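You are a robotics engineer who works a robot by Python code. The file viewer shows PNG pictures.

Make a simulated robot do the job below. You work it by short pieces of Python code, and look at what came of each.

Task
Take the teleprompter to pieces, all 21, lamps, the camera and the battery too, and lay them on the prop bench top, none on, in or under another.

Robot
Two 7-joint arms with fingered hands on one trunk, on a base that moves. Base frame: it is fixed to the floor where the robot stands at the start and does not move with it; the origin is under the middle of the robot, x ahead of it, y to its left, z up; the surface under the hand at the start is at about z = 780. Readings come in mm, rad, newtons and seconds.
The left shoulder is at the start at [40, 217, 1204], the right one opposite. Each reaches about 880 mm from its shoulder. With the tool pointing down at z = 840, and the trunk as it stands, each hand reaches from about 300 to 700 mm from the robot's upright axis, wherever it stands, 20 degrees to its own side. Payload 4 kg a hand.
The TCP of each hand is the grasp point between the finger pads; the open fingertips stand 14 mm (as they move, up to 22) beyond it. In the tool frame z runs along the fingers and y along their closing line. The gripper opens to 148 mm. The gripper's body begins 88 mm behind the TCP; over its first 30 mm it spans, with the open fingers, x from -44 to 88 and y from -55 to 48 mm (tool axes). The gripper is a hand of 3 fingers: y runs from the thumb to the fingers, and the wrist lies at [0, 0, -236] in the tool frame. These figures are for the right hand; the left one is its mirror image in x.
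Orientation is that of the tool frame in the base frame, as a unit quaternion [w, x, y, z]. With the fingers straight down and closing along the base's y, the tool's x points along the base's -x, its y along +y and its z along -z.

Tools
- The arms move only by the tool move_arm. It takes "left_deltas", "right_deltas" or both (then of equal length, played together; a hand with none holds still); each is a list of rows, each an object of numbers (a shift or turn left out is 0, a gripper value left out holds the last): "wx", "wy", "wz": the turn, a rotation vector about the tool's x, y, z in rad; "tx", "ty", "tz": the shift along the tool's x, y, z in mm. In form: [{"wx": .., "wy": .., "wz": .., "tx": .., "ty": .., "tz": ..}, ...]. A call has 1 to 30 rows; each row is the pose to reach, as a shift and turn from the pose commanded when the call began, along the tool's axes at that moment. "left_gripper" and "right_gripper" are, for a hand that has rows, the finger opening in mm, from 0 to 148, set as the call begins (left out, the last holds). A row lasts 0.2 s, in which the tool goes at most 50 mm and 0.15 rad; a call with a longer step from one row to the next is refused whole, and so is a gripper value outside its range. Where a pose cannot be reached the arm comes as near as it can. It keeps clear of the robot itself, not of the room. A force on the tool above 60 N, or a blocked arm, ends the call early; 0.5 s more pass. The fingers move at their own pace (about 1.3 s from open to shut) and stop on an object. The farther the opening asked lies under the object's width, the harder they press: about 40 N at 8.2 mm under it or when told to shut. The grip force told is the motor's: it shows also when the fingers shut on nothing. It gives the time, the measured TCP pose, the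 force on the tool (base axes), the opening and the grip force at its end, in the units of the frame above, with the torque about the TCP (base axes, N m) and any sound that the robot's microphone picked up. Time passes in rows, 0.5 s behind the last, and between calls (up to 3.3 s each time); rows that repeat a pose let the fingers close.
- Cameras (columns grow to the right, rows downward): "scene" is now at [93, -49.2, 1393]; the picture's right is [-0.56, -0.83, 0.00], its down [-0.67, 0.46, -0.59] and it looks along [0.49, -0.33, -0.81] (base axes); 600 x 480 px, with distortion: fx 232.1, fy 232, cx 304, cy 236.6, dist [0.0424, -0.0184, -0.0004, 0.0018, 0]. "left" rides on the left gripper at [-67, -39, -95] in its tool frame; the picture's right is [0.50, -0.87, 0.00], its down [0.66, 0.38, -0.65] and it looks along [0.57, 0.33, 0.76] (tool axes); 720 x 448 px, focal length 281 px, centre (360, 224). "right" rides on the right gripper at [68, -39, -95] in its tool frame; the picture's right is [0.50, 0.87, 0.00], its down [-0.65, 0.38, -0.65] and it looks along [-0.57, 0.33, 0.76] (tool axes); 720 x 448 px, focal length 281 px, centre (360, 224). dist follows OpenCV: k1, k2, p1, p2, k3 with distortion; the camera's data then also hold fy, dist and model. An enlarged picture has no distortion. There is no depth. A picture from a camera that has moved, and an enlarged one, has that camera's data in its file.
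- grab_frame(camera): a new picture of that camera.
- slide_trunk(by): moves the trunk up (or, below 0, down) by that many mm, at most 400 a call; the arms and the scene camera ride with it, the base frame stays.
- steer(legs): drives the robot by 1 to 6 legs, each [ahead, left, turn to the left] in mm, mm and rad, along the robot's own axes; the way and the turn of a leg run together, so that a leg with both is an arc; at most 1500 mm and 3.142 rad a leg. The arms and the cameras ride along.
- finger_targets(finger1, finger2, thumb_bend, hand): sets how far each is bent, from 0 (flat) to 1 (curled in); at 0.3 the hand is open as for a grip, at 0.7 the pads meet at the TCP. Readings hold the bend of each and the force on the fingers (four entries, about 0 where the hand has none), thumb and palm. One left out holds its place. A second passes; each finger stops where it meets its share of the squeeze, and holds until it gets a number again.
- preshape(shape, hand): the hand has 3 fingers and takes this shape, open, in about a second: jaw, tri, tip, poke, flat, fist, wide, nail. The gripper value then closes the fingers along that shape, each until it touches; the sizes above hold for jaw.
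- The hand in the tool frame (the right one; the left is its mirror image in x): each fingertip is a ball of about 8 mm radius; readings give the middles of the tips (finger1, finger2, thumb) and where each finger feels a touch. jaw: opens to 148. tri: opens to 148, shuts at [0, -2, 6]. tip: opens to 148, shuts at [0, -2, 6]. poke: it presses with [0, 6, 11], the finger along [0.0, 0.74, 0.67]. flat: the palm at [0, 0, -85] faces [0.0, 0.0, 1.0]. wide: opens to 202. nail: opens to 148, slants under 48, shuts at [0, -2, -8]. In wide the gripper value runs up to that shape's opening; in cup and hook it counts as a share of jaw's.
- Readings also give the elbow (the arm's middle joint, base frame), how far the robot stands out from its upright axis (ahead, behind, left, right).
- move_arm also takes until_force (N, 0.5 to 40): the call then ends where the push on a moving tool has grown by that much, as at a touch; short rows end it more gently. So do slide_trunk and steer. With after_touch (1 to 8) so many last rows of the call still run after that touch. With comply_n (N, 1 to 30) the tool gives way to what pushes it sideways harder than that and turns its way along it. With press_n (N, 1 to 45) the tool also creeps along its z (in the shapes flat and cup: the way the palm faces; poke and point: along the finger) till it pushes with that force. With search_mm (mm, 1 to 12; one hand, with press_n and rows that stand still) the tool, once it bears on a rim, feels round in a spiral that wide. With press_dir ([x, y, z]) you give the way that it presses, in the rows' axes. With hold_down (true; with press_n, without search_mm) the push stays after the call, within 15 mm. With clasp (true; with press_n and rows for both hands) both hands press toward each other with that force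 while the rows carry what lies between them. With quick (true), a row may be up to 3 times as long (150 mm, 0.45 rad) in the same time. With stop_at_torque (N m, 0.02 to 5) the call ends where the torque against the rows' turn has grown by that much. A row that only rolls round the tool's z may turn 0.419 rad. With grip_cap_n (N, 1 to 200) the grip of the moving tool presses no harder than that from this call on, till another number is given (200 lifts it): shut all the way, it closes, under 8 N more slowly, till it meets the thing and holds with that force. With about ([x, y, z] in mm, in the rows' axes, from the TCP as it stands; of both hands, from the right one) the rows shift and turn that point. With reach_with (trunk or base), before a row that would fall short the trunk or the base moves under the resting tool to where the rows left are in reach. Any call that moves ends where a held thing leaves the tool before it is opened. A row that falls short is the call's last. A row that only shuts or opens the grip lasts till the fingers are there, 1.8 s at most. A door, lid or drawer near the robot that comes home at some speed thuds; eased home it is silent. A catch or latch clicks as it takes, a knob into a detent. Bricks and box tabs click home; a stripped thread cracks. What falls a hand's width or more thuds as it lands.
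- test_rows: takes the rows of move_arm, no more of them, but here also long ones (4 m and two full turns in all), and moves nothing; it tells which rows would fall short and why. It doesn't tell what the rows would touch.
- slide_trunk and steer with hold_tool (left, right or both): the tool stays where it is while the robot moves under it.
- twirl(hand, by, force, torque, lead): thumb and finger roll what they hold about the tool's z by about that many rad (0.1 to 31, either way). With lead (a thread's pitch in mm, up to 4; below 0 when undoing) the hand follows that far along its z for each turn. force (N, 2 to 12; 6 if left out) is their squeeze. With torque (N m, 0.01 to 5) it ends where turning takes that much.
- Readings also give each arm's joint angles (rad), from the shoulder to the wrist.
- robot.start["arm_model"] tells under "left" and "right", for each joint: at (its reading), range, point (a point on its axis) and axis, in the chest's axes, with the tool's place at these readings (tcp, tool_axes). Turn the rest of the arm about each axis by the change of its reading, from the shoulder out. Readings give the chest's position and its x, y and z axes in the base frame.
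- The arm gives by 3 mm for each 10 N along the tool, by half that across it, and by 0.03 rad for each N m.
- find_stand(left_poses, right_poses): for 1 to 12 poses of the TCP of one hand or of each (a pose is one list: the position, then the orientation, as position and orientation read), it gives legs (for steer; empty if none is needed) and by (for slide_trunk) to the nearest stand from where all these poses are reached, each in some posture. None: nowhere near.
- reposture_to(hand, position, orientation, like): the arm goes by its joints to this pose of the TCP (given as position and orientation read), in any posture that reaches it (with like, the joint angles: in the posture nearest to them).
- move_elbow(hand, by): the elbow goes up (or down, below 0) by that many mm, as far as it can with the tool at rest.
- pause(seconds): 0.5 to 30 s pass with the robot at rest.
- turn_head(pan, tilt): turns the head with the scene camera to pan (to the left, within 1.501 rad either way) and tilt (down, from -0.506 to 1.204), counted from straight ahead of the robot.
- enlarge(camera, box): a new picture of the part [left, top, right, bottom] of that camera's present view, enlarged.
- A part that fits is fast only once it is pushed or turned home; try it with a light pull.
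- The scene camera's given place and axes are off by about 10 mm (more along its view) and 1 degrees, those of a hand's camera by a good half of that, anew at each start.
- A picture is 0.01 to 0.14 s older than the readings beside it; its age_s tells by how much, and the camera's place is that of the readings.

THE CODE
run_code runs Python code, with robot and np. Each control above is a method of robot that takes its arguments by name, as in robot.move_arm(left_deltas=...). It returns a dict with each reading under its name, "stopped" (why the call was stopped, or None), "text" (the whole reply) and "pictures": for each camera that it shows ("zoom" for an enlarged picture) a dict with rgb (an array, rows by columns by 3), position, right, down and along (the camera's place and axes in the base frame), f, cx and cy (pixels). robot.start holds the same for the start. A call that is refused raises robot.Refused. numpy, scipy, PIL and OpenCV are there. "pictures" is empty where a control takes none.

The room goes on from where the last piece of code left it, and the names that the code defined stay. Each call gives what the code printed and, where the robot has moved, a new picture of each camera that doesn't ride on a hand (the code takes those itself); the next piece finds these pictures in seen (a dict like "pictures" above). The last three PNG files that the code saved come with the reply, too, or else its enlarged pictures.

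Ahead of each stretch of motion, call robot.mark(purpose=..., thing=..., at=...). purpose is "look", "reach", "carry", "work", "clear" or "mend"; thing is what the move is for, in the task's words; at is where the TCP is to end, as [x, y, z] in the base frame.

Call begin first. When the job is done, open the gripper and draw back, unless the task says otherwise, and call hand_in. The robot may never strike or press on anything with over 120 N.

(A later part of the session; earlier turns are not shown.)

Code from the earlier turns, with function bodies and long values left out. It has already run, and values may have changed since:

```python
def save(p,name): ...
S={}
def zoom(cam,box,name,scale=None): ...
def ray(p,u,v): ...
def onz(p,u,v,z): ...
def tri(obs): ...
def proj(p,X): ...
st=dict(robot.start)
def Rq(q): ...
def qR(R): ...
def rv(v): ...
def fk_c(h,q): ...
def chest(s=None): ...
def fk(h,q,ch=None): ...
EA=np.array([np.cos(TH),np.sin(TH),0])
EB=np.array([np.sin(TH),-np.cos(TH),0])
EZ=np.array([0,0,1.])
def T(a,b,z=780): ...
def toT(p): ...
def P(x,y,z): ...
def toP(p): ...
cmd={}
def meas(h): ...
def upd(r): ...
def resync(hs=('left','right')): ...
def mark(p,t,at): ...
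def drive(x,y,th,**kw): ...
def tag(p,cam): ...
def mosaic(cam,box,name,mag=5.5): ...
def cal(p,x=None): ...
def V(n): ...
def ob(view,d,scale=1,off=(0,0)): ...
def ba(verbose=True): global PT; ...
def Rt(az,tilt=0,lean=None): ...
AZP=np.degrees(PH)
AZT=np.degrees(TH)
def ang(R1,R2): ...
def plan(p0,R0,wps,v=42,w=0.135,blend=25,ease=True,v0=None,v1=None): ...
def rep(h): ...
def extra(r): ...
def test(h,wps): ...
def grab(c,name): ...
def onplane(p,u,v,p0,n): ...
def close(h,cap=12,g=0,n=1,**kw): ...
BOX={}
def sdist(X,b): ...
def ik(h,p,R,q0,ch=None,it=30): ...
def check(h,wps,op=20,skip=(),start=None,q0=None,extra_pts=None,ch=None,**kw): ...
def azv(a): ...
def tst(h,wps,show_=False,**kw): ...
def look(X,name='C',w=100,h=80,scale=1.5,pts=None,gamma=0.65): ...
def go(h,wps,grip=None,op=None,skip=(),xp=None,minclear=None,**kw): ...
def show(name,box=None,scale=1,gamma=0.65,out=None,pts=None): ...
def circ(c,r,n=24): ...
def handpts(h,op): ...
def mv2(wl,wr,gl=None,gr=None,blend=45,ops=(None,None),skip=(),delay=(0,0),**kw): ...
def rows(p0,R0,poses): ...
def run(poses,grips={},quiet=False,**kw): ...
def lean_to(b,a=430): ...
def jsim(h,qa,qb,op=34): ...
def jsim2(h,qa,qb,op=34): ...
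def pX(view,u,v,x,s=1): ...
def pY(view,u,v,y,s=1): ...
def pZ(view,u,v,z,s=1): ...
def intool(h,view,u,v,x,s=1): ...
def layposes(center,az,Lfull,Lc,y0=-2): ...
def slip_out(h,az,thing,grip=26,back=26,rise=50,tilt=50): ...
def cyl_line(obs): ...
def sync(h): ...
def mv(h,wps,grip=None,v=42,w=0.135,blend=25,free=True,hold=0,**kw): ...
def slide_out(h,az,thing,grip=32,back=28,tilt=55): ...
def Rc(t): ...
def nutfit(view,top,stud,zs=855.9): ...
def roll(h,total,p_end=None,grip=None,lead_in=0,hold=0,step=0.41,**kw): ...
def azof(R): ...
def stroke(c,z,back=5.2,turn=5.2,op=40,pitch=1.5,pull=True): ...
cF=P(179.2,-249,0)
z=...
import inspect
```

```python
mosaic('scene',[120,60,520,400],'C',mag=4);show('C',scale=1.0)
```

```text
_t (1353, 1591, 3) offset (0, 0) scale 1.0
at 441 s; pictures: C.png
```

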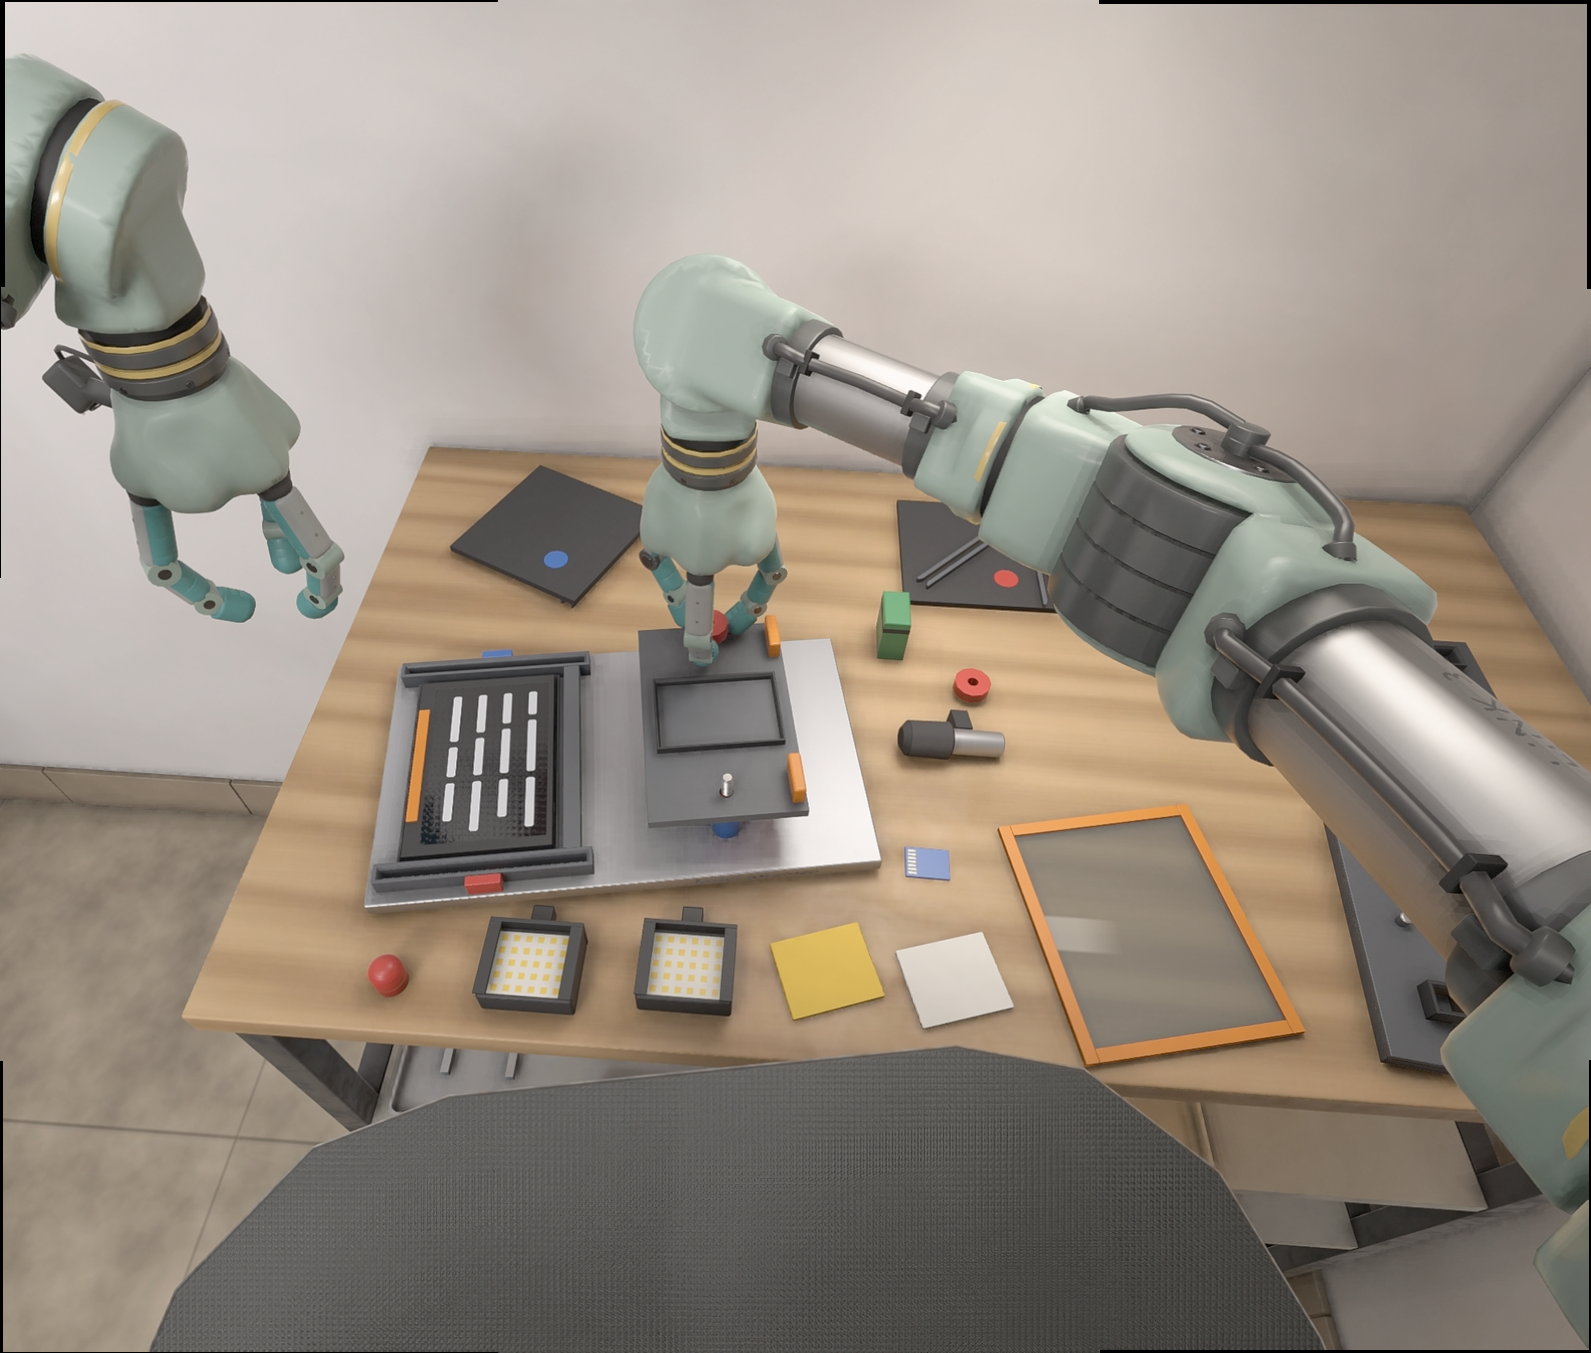

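```python
h='right';p,R=meas(h);az0=azof(R);print(az0)
spot=T(202,734,795)
mark('carry','thumb nut',spot)
R0=cmd[h][1]
R1=Rt(95)
wps=[(p+EZ*16,R0,8),(p+EZ*34,R0,20),(T(240,600,880),Rt(150)),(T(202,734,850),Rt(103)),(T(202,734,806),R1,22)]
go(h,wps,op=26,skip=('shelf',),blend=20)
print(toT(meas(h)[0]))
grab('right','r3');show('r3',scale=1.6)
```

```text
-149.07729927718984
20 rows; ik err 0.2 q [1.11, 1.16, -1.47, 1.66, 1.79, -1.5, -0.97] elbowT [ -18.1  880.4 1132.8]
  roof 1 row 19 [0.0, -35.0, -16.0]
  glass 6 row 19 [-18.0, 10.0, 6.0]
  table 11 row 19 [0.0, -21.0, 6.0]
  tabf 16 row 0 [22.0, 13.0, -1.0]
  seat 17 row 0 [-18.0, 10.0, 6.0]
  > right joints allow a turn about the tool's z of: [4.014, -2.094]
r P [  16.2 -644.8  807.6] T [203.1 733.1] err [1.3 0.4 1.6] 0.005 F [0.8, 0.3, -0.1] M [0.0, 0.0, -0.03] open 26.0 gf 9.8 [7.7, 7.5, 0.0, 0.1, 10.9, 0.1] t 446.4
  q [1.134, 1.164, -1.496, 1.682, 1.794, -1.499, -0.949] elbowT [ -19.1  884.6 1133.9]
[203.1 733.1 807.6]
_t (717, 1152, 3) offset (0, 0) scale 1.6
at 446 s; pictures: scene, r3.png
```

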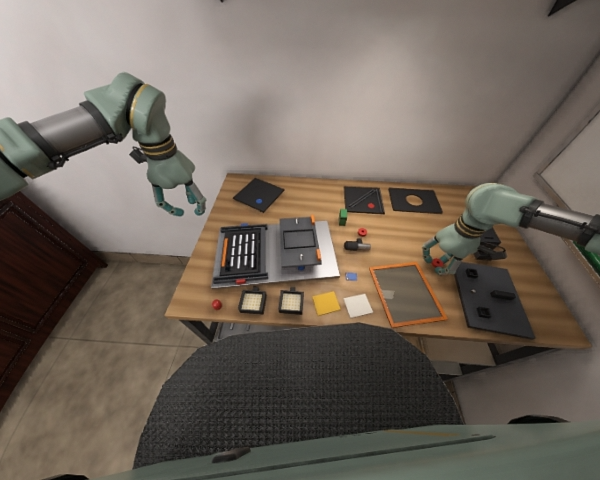

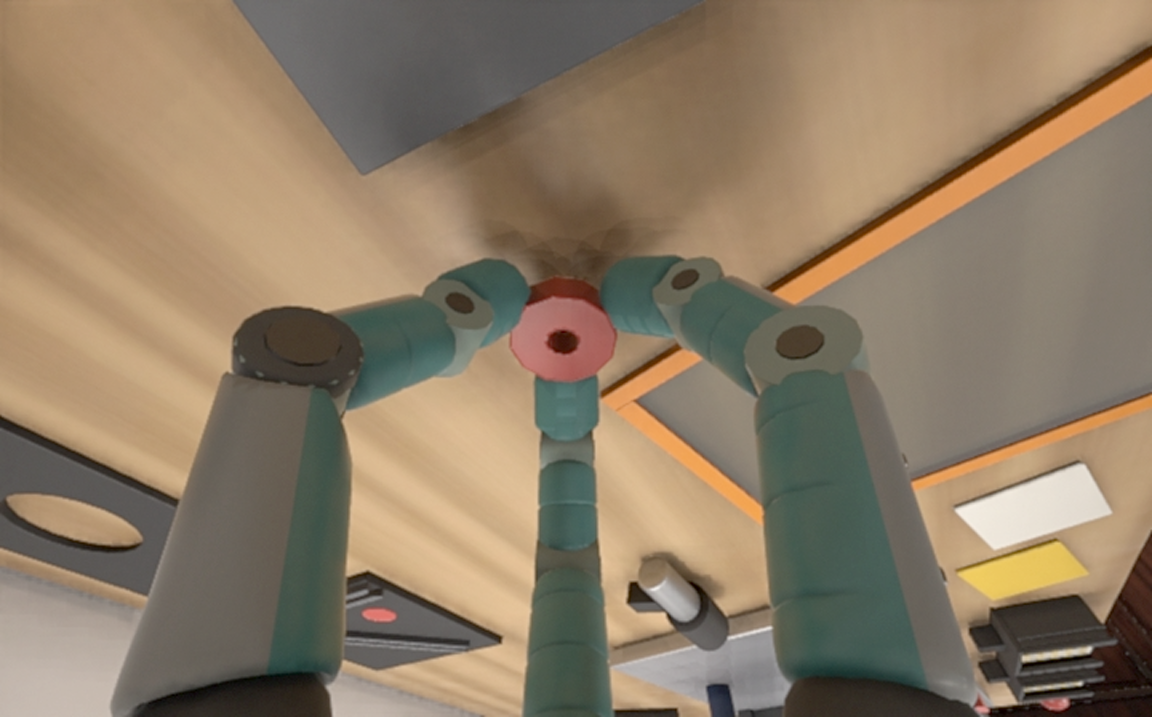

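```python
p,R=meas(h)
r=mv(h,[(np.r_[p[:2],791],cmd[h][1],5)],until_force=2.5)
print(r['stopped'])
mark('clear','thumb nut',meas(h)[0]+EZ*80)
r=run({h:[cmd[h]]},{h:38})
grab('right','r3');show('r3',scale=1.2)
look(P(110,-250,838),w=110,h=110,scale=1.6)
```

```text
> right joints allow a turn about the tool's z of: [4.014, -1.92]
  > stopped in row 5 (right hand): the force on the tool changed by as much as was asked; the commanded pose now lies on the row's line, as far along as the tool got
r P [  17.8 -645.7  794.5] T [204.8 733.6] err [ 1.3 -1.2  3.5] 0.008 F [-0.7, 0.0, 0.3] M [-0.01, -0.06, -0.02] open 26.3 gf 10.0 [7.7, 7.5, 0.0, 0.1, 11.1, 0.0] t 448.1
stopped in row 5 (right hand): the force on the tool changed by as much as was asked; the commanded pose now lies on the row's line, as far along as the tool got
  > right joints allow a turn about the tool's z of: [4.014, -1.92]
r P [  17.5 -646.1  794.8] T [204.5 734.1] err [-0.4 -0.3  0.3] 0.004 F [0.9, -0.2, 0.6] M [-0.01, 0.0, -0.01] open 36.1 gf 0.0 [0.1, 0.1, 0.1, 0.1, 0.0, 0.0] t 449.2
_t (538, 864, 3) offset (0, 0) scale 1.2
_t (962, 973, 3) offset (0, 0) scale 1.6
at 449 s; pictures: scene, r3.png, C.png
```

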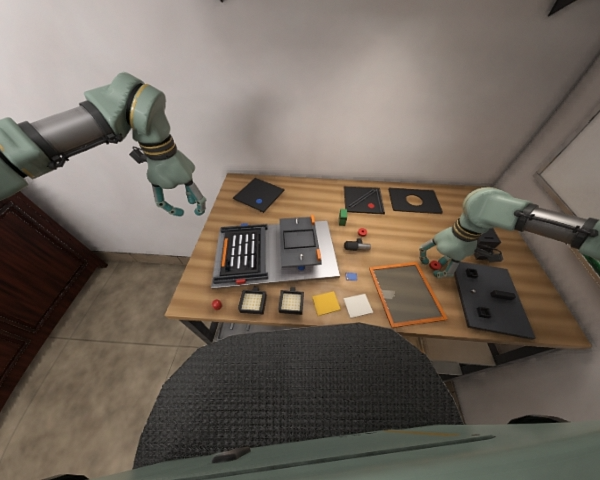

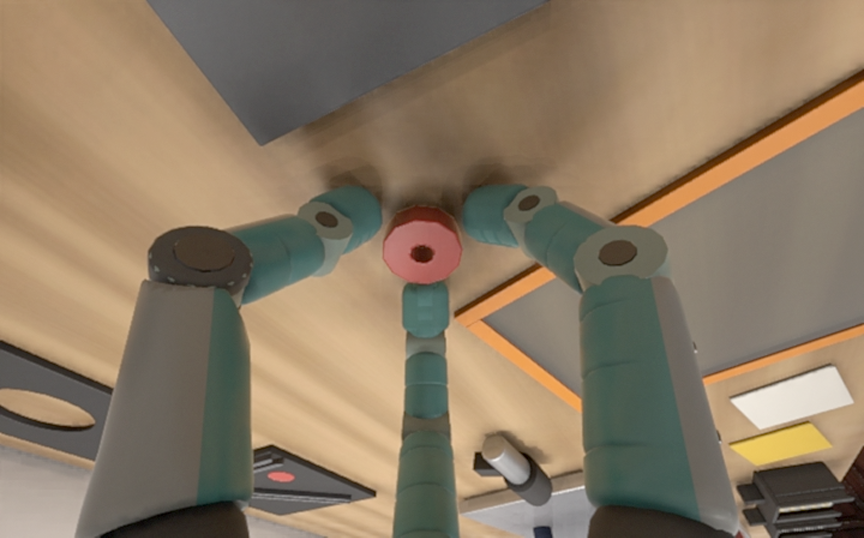

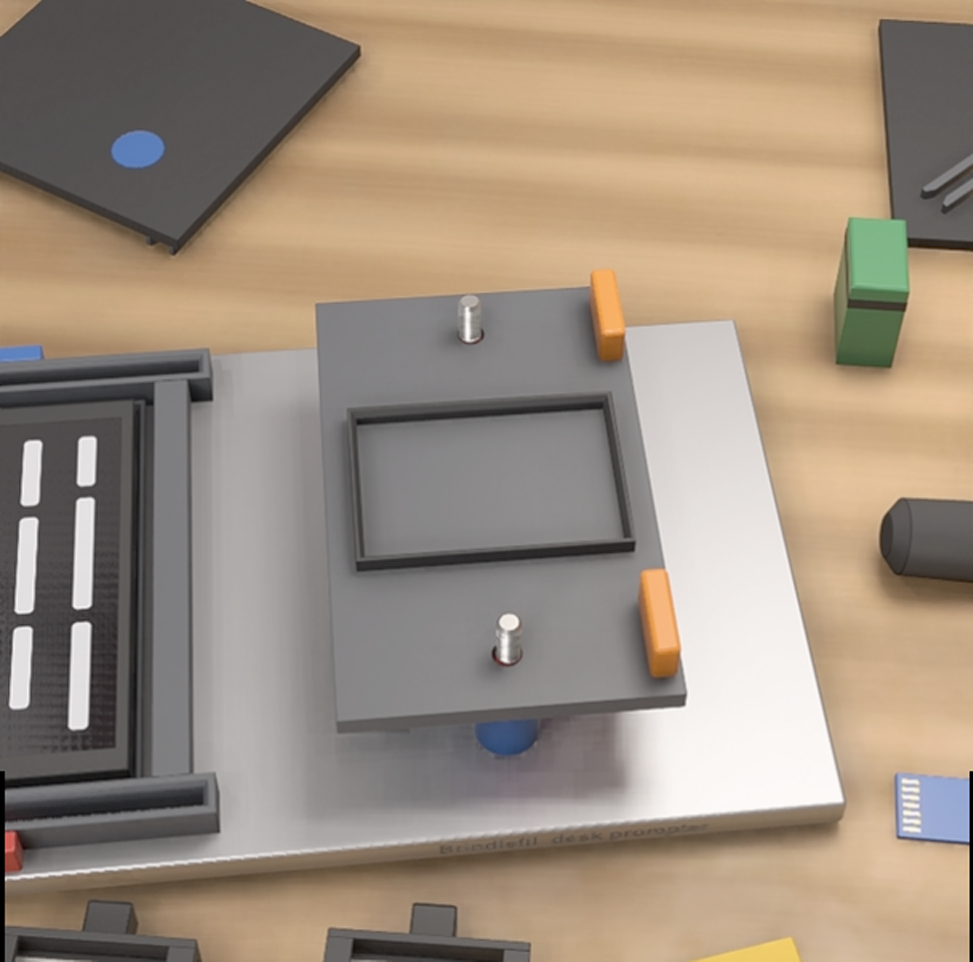

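```python
BOX['nut2']=('T',[190,719,780],[220,749,793])
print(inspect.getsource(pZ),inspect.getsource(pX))
for uv in [(316,304),(337,722),(686,696),(592,287)]: print(uv,pZ('C',*uv,837.5,1.6))
for uv in [(339,731),(685,706)]: print(uv,pX('C',*uv,22,1.6))
grab('left','l6');show('l6',scale=1.6)
```

```text
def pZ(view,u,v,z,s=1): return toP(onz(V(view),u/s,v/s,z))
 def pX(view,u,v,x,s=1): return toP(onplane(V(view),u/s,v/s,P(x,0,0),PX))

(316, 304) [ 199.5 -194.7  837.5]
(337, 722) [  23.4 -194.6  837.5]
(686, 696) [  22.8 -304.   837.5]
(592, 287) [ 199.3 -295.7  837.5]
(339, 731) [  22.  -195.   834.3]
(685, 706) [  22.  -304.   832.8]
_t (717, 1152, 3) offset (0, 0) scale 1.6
at 449 s; pictures: l6.png
```

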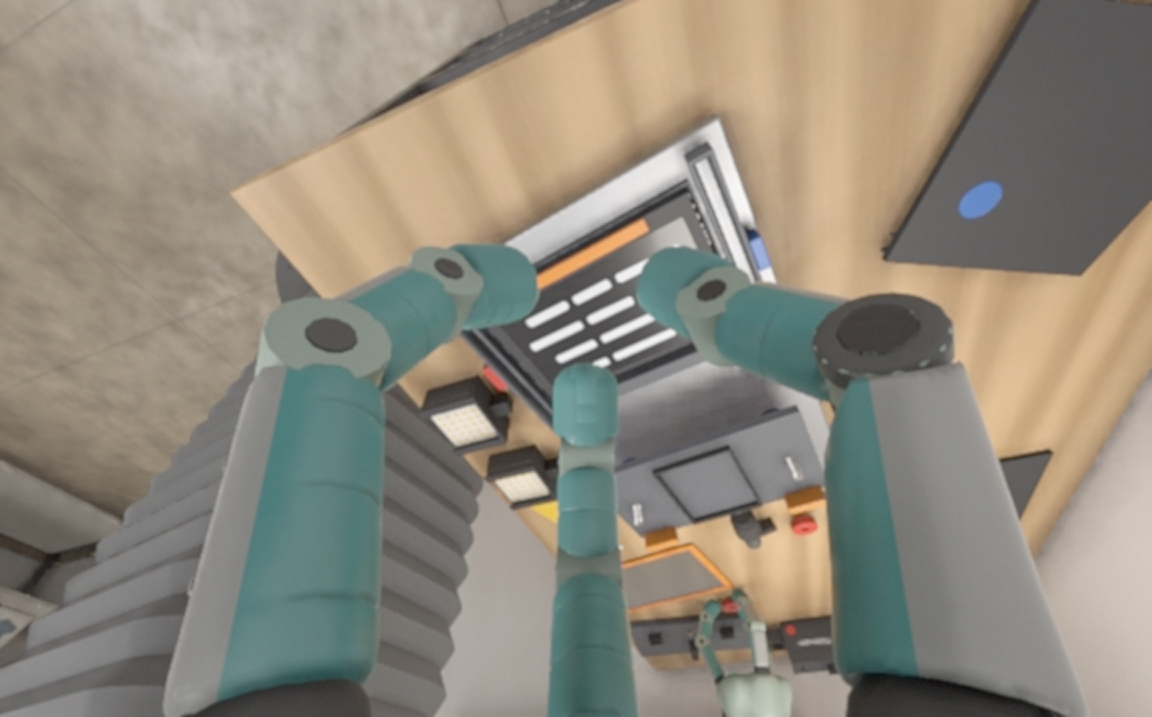

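```python
p,R=meas(h)
mark('clear','thumb nut',T(205,722,850))
go(h,[(p+EZ*25,cmd[h][1],25),(T(205,722,850),Rt(88))],skip=('nut2',),blend=12)
RS=Rt(AZP)
g=P(87.7,-249.4,841.5)
mark('reach','camera shelf',g)
go(h,[(T(200,520,905),Rt(35)),(P(87.7,-255,900),Rt(AZP+6)),(P(87.7,-249.4,866),RS,25)],grip=148,blend=35)
grab('right','r3');show('r3',scale=1.6)
look(P(110,-250,838),w=120,h=110,scale=1.4)
```

```text
3 rows; ik err 0.2 q [1.23, 1.17, -1.49, 1.73, 1.88, -1.62, -0.75] elbowT [ -13.9  883.  1150.9]
  roof -1 row 0 [0.0, -35.0, -9.0]
  glass 8 row 0 [-23.0, 13.0, 6.0]
  table 13 row 0 [0.0, -26.0, 6.0]
  > right joints allow a turn about the tool's z of: [3.84, -2.269]
r P [  19.3 -633.9  849.3] T [204.3 721.8] err [-0.6  0.5 -0.7] 0.001 F [0.1, 0.5, -0.4] M [-0.01, 0.02, 0.01] open 38.2 gf 0.0 [0.0, 0.0, 0.0, 0.0, 0.0, 0.1] t 450.4
  q [1.223, 1.176, -1.489, 1.749, 1.876, -1.621, -0.733] elbowT [ -15.2  887.7 1152.9]
16 rows; ik err 0.0 q [1.5, 0.25, -1.8, 1.49, 1.98, -1.57, 1.71] elbowT [ 136.7  592.5 1172.3]
  shelf 18 row 15 [0.0, -82.0, 6.0]
  seat 22 row 15 [-71.0, 41.0, 6.0]
  tabf 24 row 15 [-71.0, 41.0, 6.0]
  roof 27 row 0 [0.0, -82.0, 6.0]
  > right joints allow a turn about the tool's z of: [1.745, -4.887]
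r P [  88.  -248.4  862.9] T [206.9 330.2] err [ 0.6  0.9 -3.1] 0.010 F [0.0, -0.5, 0.9] M [0.03, 0.01, -0.02] open 146.9 gf 0.1 [0.0, 0.0, 0.0, 0.1, 0.1, 0.1] t 454.8
  q [1.513, 0.246, -1.824, 1.499, 1.984, -1.557, 1.726] elbowT [ 133.9  590.8 1176.6]
_t (717, 1152, 3) offset (0, 0) scale 1.6
_t (841, 928, 3) offset (0, 0) scale 1.4
at 455 s; pictures: scene, r3.png, C.png
```

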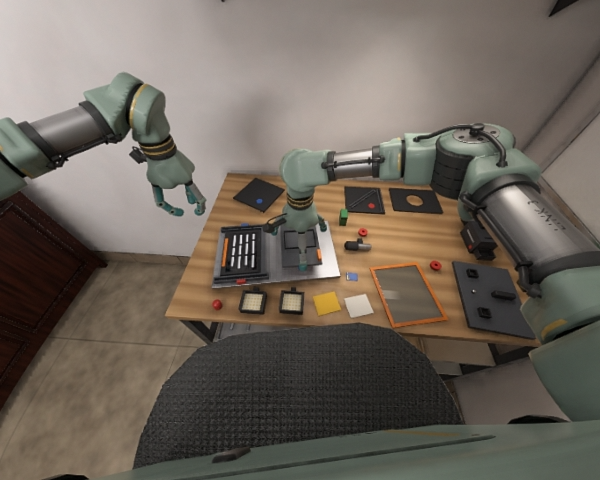

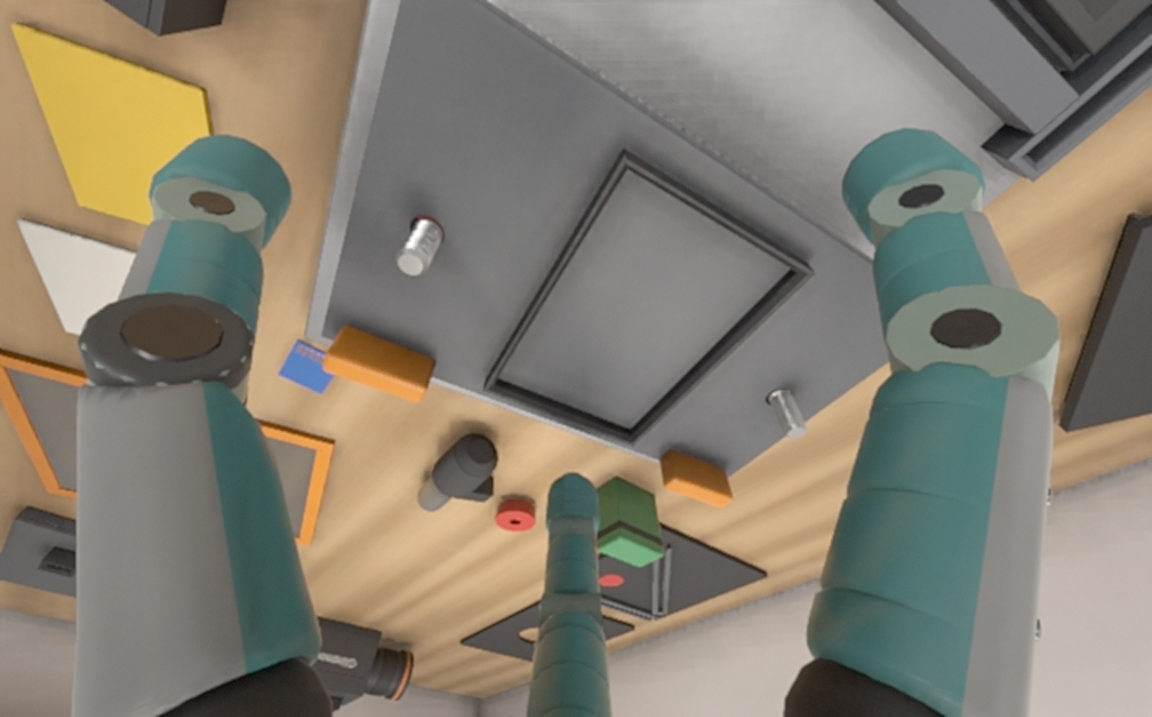

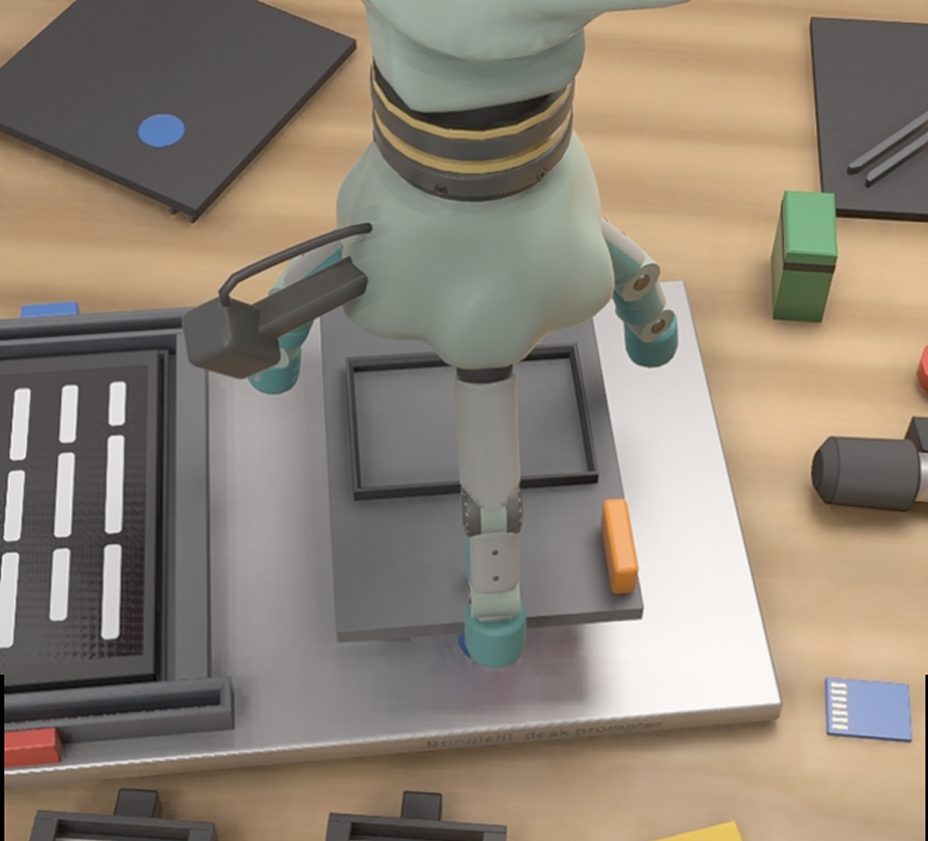

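```python
for uv in [(322,337),(401,2),(484,3),(870,258),(735,473),(886,366),(440,380),(660,458)]: print(uv,pZ('r3',*uv,837.5,1.6))
print('stud tops',toP(tri([(V('r3'),413/1.6,262/1.6),(V('l6'),638/1.6,520/1.6)])[0]) if False else '')
for uv in [(413,262),(795,432)]: print(uv,pZ('r3',*uv,855.5,1.6))
print(st['right_fingertips'])
```

```text
(322, 337) [  23.5 -304.7  837.5]
(401, 2) [  23.3 -202.6  837.5]
(484, 3) [  38.4 -194.3  837.5]
(870, 258) [ 158.6 -193.9  837.5]
(735, 473) [ 199.8 -295.6  837.5]
(886, 366) [ 200.6 -219.3  837.5]
(440, 380) [  64.7 -304.7  837.5]
(660, 458) [ 163.6 -303.3  837.5]
stud tops 
(413, 262) [  43.9 -248.7  855.5]
(795, 432) [ 178.3 -248.8  855.5]
[[71.2, 40.9, 5.1], [-70.6, 41.1, 6.2], [0.4, -81.9, 5.8]]
at 455 s; pictures: none, as the robot has not moved
```

```python
g=P(88,-249.2,841.3)
mv(h,[(g,RS,12)],until_force=6)
close(h,18,g=100)
print(st['right_touch'] if 'right_touch' in st else None)
grab('right','r3');show('r3',scale=1.6)
```

```text
> right joints allow a turn about the tool's z of: [1.745, -4.887]
r P [  89.  -249.4  842.5] T [208. 331.] err [ 1.  -0.5  1.2] 0.005 F [0.1, 0.1, -0.5] M [0.04, 0.02, 0.0] open 146.9 gf 0.1 [0.0, 0.0, 0.0, 0.0, 0.0, 0.0] t 456.3
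  > right joints allow a turn about the tool's z of: [1.745, -4.887]
r P [  89.1 -249.8  842.7] T [208.1 331.4] err [ 0.9 -0.9  1.4] 0.006 F [-0.2, -0.7, 1.5] M [0.03, 0.19, -0.02] open 125.0 gf 17.8 [14.2, 14.5, 0.1, 0.0, 13.0, 0.1] t 457.7
  tips [[59.7, 33.0, 6.1], [-60.5, 32.9, 6.2], [0.1, -70.9, 7.3]] [0.38, 0.37, 0.35]
[[55.4, 32.8, 6.3], [-55.2, 33.3, 6.0], [0.3, -64.6, 4.3]]
_t (717, 1152, 3) offset (0, 0) scale 1.6
at 458 s; pictures: scene, r3.png
```

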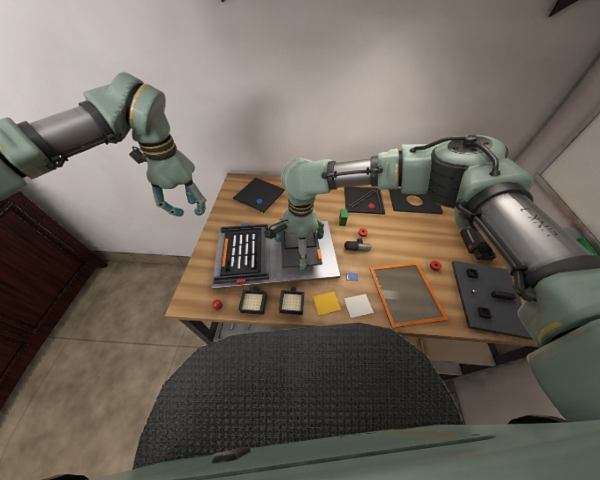

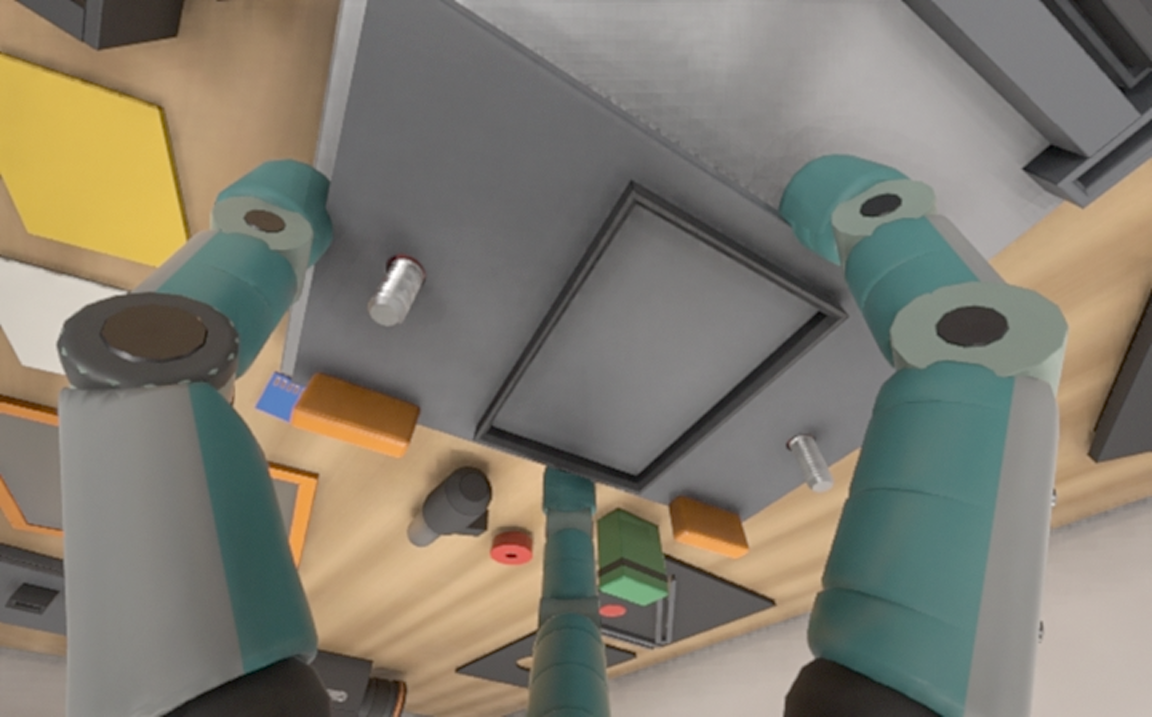

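```python
mark('carry','camera shelf',T(300,755,797))
p,R=meas(h)
r=mv(h,[(p+EZ*30,cmd[h][1],5)],until_force=12)
print(st['right_fingertips'],st.get('right_touch'))
grab('right','r3');show('r3',scale=1.6)
grab('left','l6');show('l6',box=[330,220,600,400],scale=4)
look(P(110,-250,838),w=120,h=110,scale=1.4)
```

```text
> right joints allow a turn about the tool's z of: [1.745, -5.061]
r P [  88.8 -249.7  871.7] T [207.9 331.3] err [-0.2  0.2 -1. ] 0.006 F [0.6, -0.2, -0.8] M [0.02, 0.02, -0.01] open 124.9 gf 17.5 [14.8, 15.2, 0.1, 0.0, 12.8, 0.0] t 459.9
[[59.8, 32.5, 6.2], [-60.5, 32.9, 6.2], [-0.3, -69.1, 8.4]] [[54.1, 33.4, 6.5], [-55.2, 33.4, 5.8], [0.3, -65.1, 3.2]]
_t (717, 1152, 3) offset (0, 0) scale 1.6
_t (720, 1080, 3) offset (330, 220) scale 4
_t (841, 928, 3) offset (0, 0) scale 1.4
at 460 s; pictures: scene, r3.png, l6.png, C.png
```

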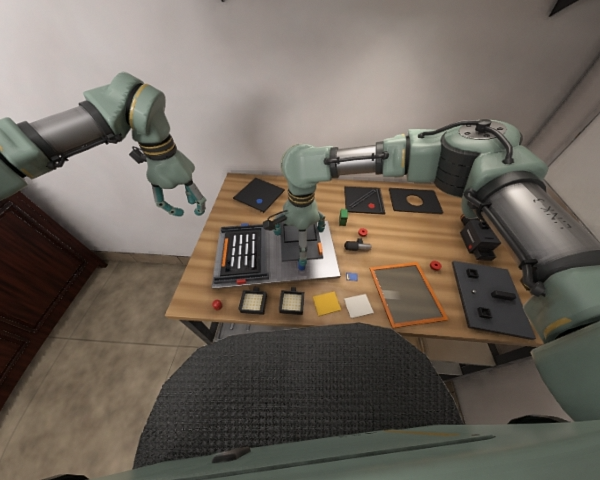

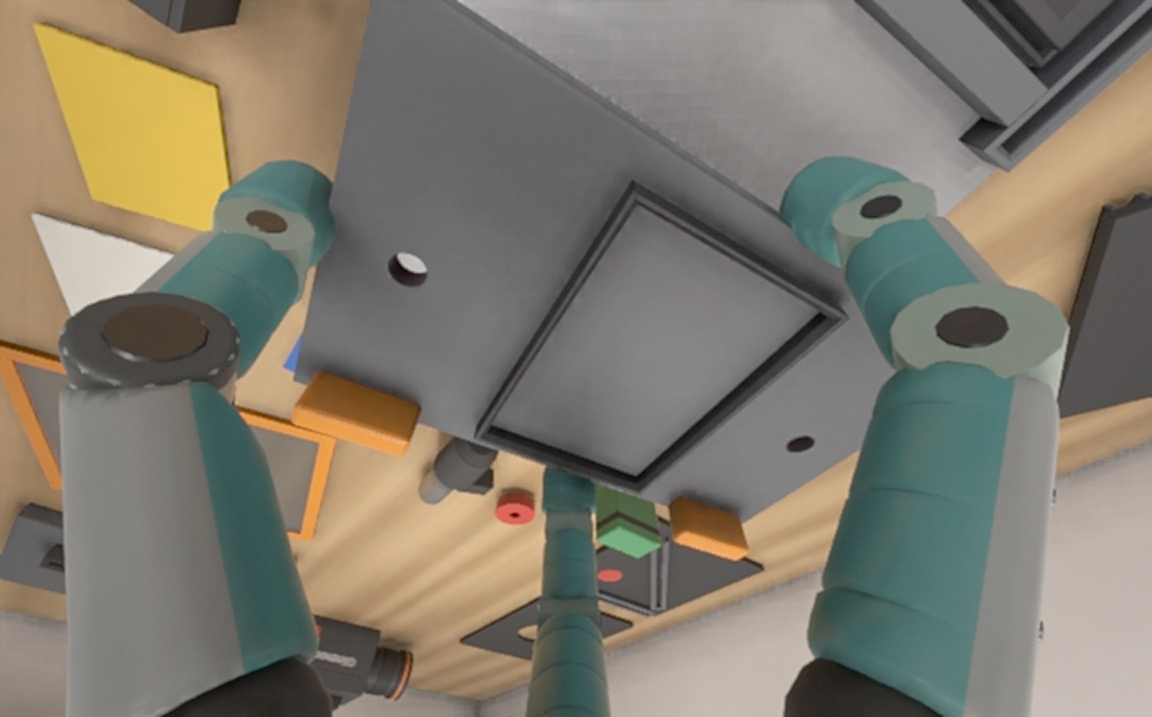

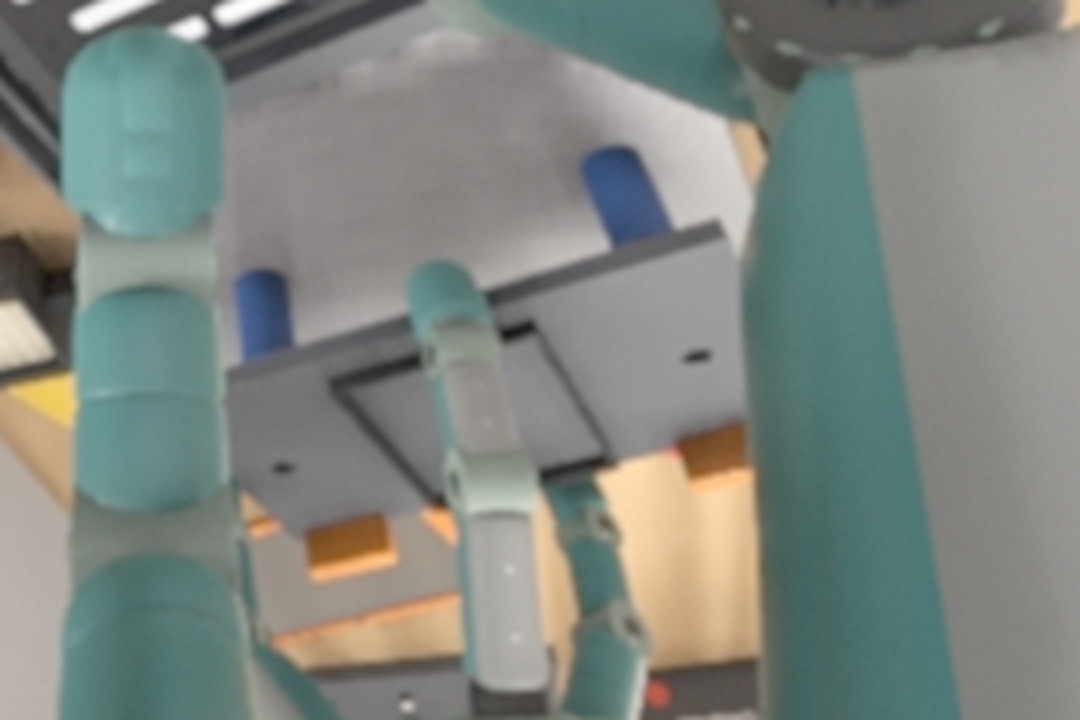

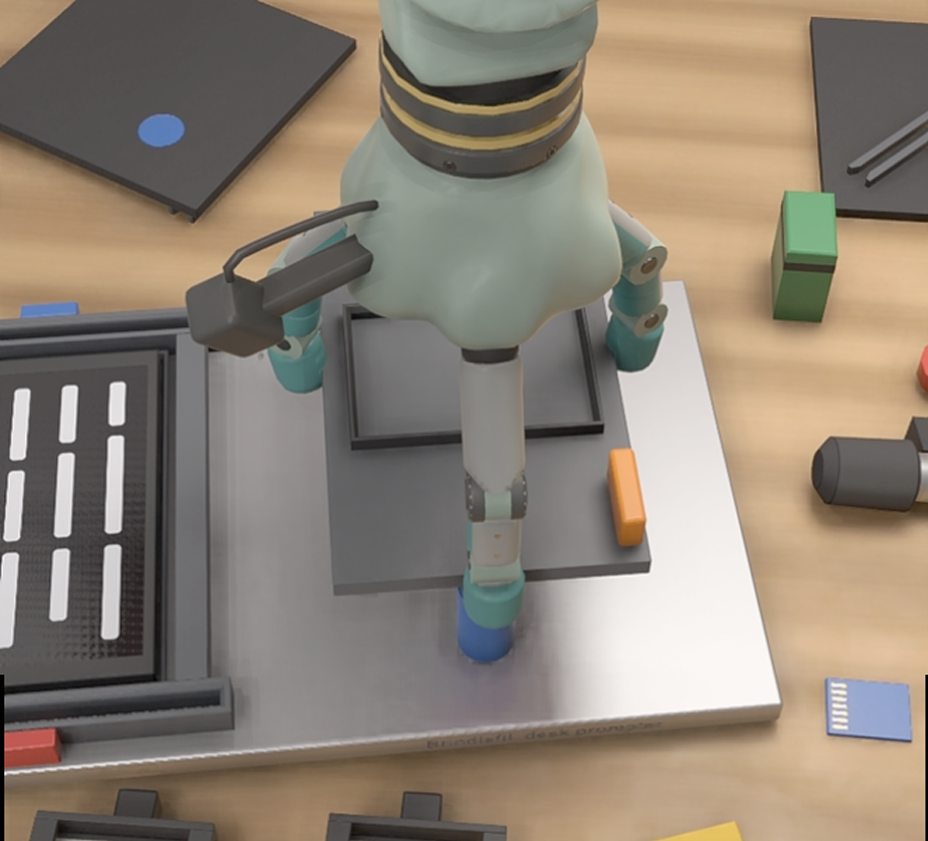

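```python
look(T(300,700,780),w=170,h=120,scale=1.4)
```

```text
_t (921, 1301, 3) offset (0, 0) scale 1.4
at 460 s; pictures: C.png
```

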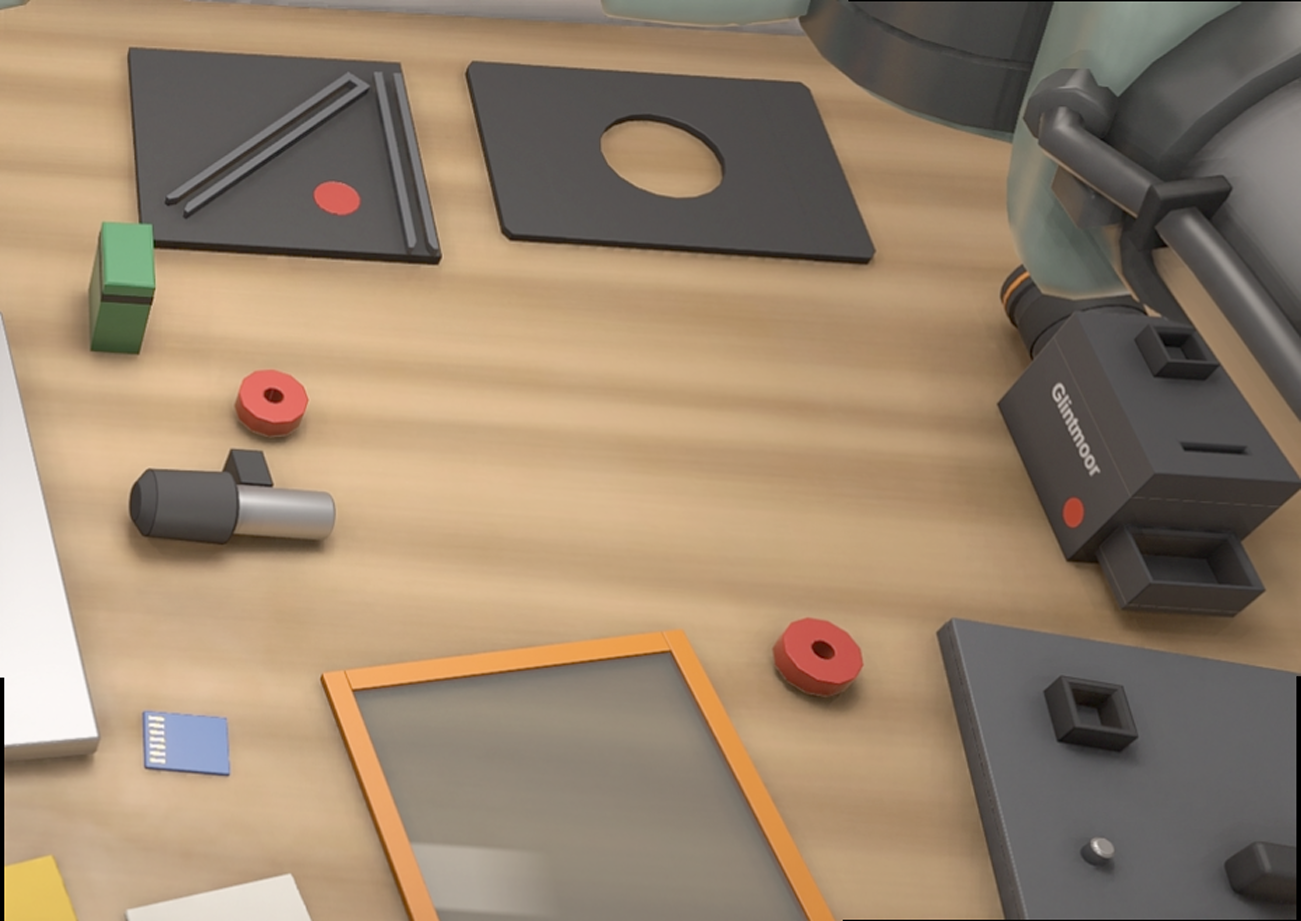

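```python
def tZ(view,u,v,z,s=1): return toT(onz(V(view),u/s,v/s,z))
for n,uv,z in [('back near L',(510,240),780),('back near R',(868,263),780),('wn near R',(440,264),780),('wn near L',(155,249),780),('cam L far',(998,405),780),('cam L near',(1068,560),780),('roof corner bot',(937,632),780),('roof corner top',(953,619),788),('roof e',(1290,672),788),('nut2',(822,650),792),('glass',(682,631),784),('glass',(322,674),784),('nut1',(273,395),792),('mic',(335,515),790)]:
    print(n,tZ('C',*uv,z,1.4))
RP=Rt(AZT)
for a in (300,310):
  print(tst(h,[(meas(h)[0]+EZ*12,cmd[h][1]),(T(a,765,880),RP),(T(a,765,794),RP)]))
```

```text
back near L [431.9 656.9 780. ]
back near R [431.4 824.7 780. ]
wn near R [413.1 621.1 780. ]
wn near L [411.3 487.6 780. ]
cam L far [347.4 857.2 780. ]
cam L near [264.4 858.  780. ]
roof corner bot [224.1 791.8 780. ]
roof corner top [225.4 794.5 788. ]
roof e [211. 920. 788.]
nut2 [203.9 735.2 792. ]
glass [213.7 686.5 784. ]
glass [182.4 540.7 784. ]
nut1 [315.9 531.8 792. ]
mic [255.2 552.3 790. ]
every row is in reach
every row is in reach
at 460 s; pictures: scene
```

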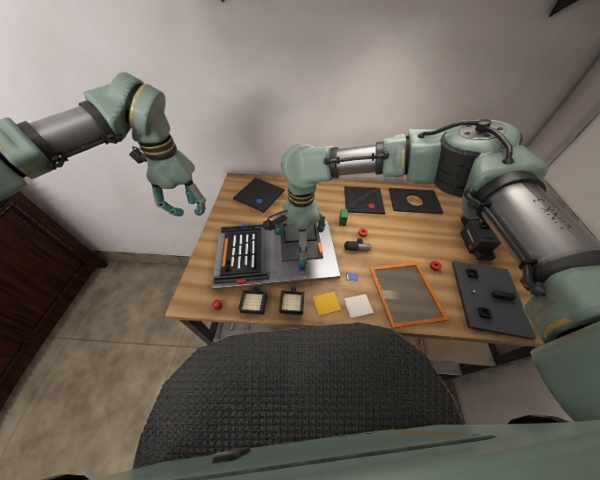

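```python
BOX['roof']=('T',[11,775,780],[224,945,812])
BOX.pop('shelf');BOX.pop('tabn');BOX.pop('tabf');BOX.pop('seat')
BOX['sp1']=('P',[32,-260,794],[53,-239,856]);BOX['sp2']=('P',[168,-260,794],[189,-239,856])
xp=[[x,y,8,3] for x in (-52,0,52) for y in (-62,25,108)]
mark('carry','camera shelf',T(304,769,795))
p,R=meas(h)
go(h,[(p+EZ*14+EA*5-EB*0,cmd[h][1],20),(T(270,560,888),Rt(AZT+4)),(T(304,769,868),RP,36),(T(304,769,808),RP,20)],xp=np.array(xp),blend=30)
grab('right','r3');show('r3',scale=1.6)
```

```text
17 rows; ik err 0.1 q [1.31, 0.93, -1.69, 1.08, 2.0, -1.43, 0.73] elbowT [  48.   822.4 1142.3]
  roof 2 row 16 [0.0, -70.0, -2.0]
  sp1 10 row 0 [0.0, -70.0, 6.0]
  table 13 row 16 [0.0, -70.0, 6.0]
  sp2 14 row 0 [0.0, 108.0, 8.0]
  camera 15 row 14 [-60.0, 35.0, -19.0]
  nut2 17 row 16 [0.0, -70.0, 6.0]
  back 19 row 16 [-52.0, 108.0, 8.0]
  glass 20 row 16 [52.0, -62.0, 8.0]
  > right joints allow a turn about the tool's z of: [2.269, -3.84]
r P [ 107.6 -696.7  807. ] T [302.  768.8] err [-1.7  1.  -1. ] 0.008 F [0.3, -0.4, -2.1] M [0.03, 0.05, 0.03] open 123.7 gf 17.0 [16.9, 17.2, 0.0, 0.0, 11.4, 0.0] t 464.8
  q [1.306, 0.953, -1.67, 1.124, 1.984, -1.442, 0.761] elbowT [  41.6  831.3 1141. ]
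_t (717, 1152, 3) offset (0, 0) scale 1.6
at 465 s; pictures: scene, r3.png
```

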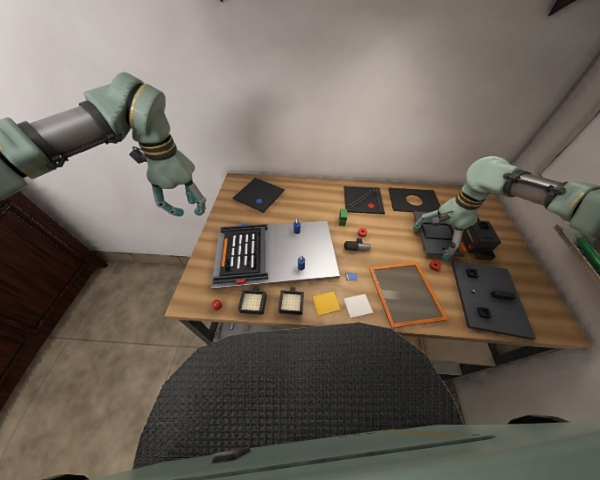

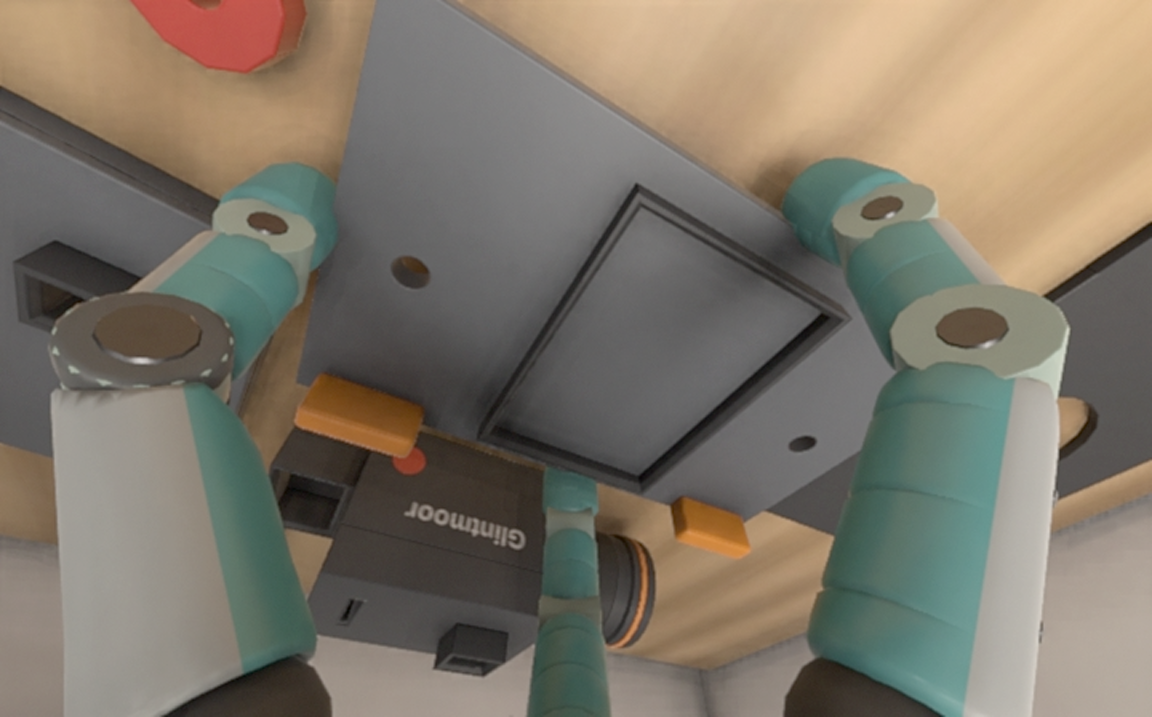

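```python
r=mv(h,[(T(304,769,791),RP,5)],until_force=3)
print(st['right_fingertips'])
mark('clear','camera shelf',meas(h)[0]+EZ*70)
r=run({h:[cmd[h]]},{h:140})
print(st['right_fingertips'])
grab('right','r3');show('r3',scale=1.3)
look(P(110,-250,820),name='E',w=90,h=90,scale=2)
```

```text
> right joints allow a turn about the tool's z of: [2.269, -3.665]
  > stopped in row 5 (right hand): the force on the tool changed by as much as was asked; the commanded pose now lies on the row's line, as far along as the tool got
r P [ 107.3 -696.2  793.7] T [301.5 768.3] err [-1.9  1.6  2.7] 0.004 F [0.5, -0.1, -2.0] M [0.01, 0.06, 0.02] open 123.8 gf 17.5 [17.8, 18.2, 0.0, 0.0, 11.3, 0.0] t 466.4
[[58.7, 33.8, 5.4], [-59.8, 34.1, 6.3], [-0.4, -69.5, 6.9]]
  > right joints allow a turn about the tool's z of: [2.269, -3.665]
r P [ 107.6 -696.   793.9] T [301.9 768.1] err [0.4 0.1 0.2] 0.002 F [-0.2, 0.4, 0.1] M [-0.01, 0.01, 0.04] open 140.1 gf 0.1 [0.1, 0.1, 0.0, 0.1, 0.0, 0.1] t 467.7
[[66.6, 38.5, 5.5], [-68.1, 38.3, 5.9], [-0.5, -78.2, 5.4]]
_t (582, 936, 3) offset (0, 0) scale 1.3
_t (990, 1200, 3) offset (0, 0) scale 2
at 468 s; pictures: scene, r3.png, E.png
```

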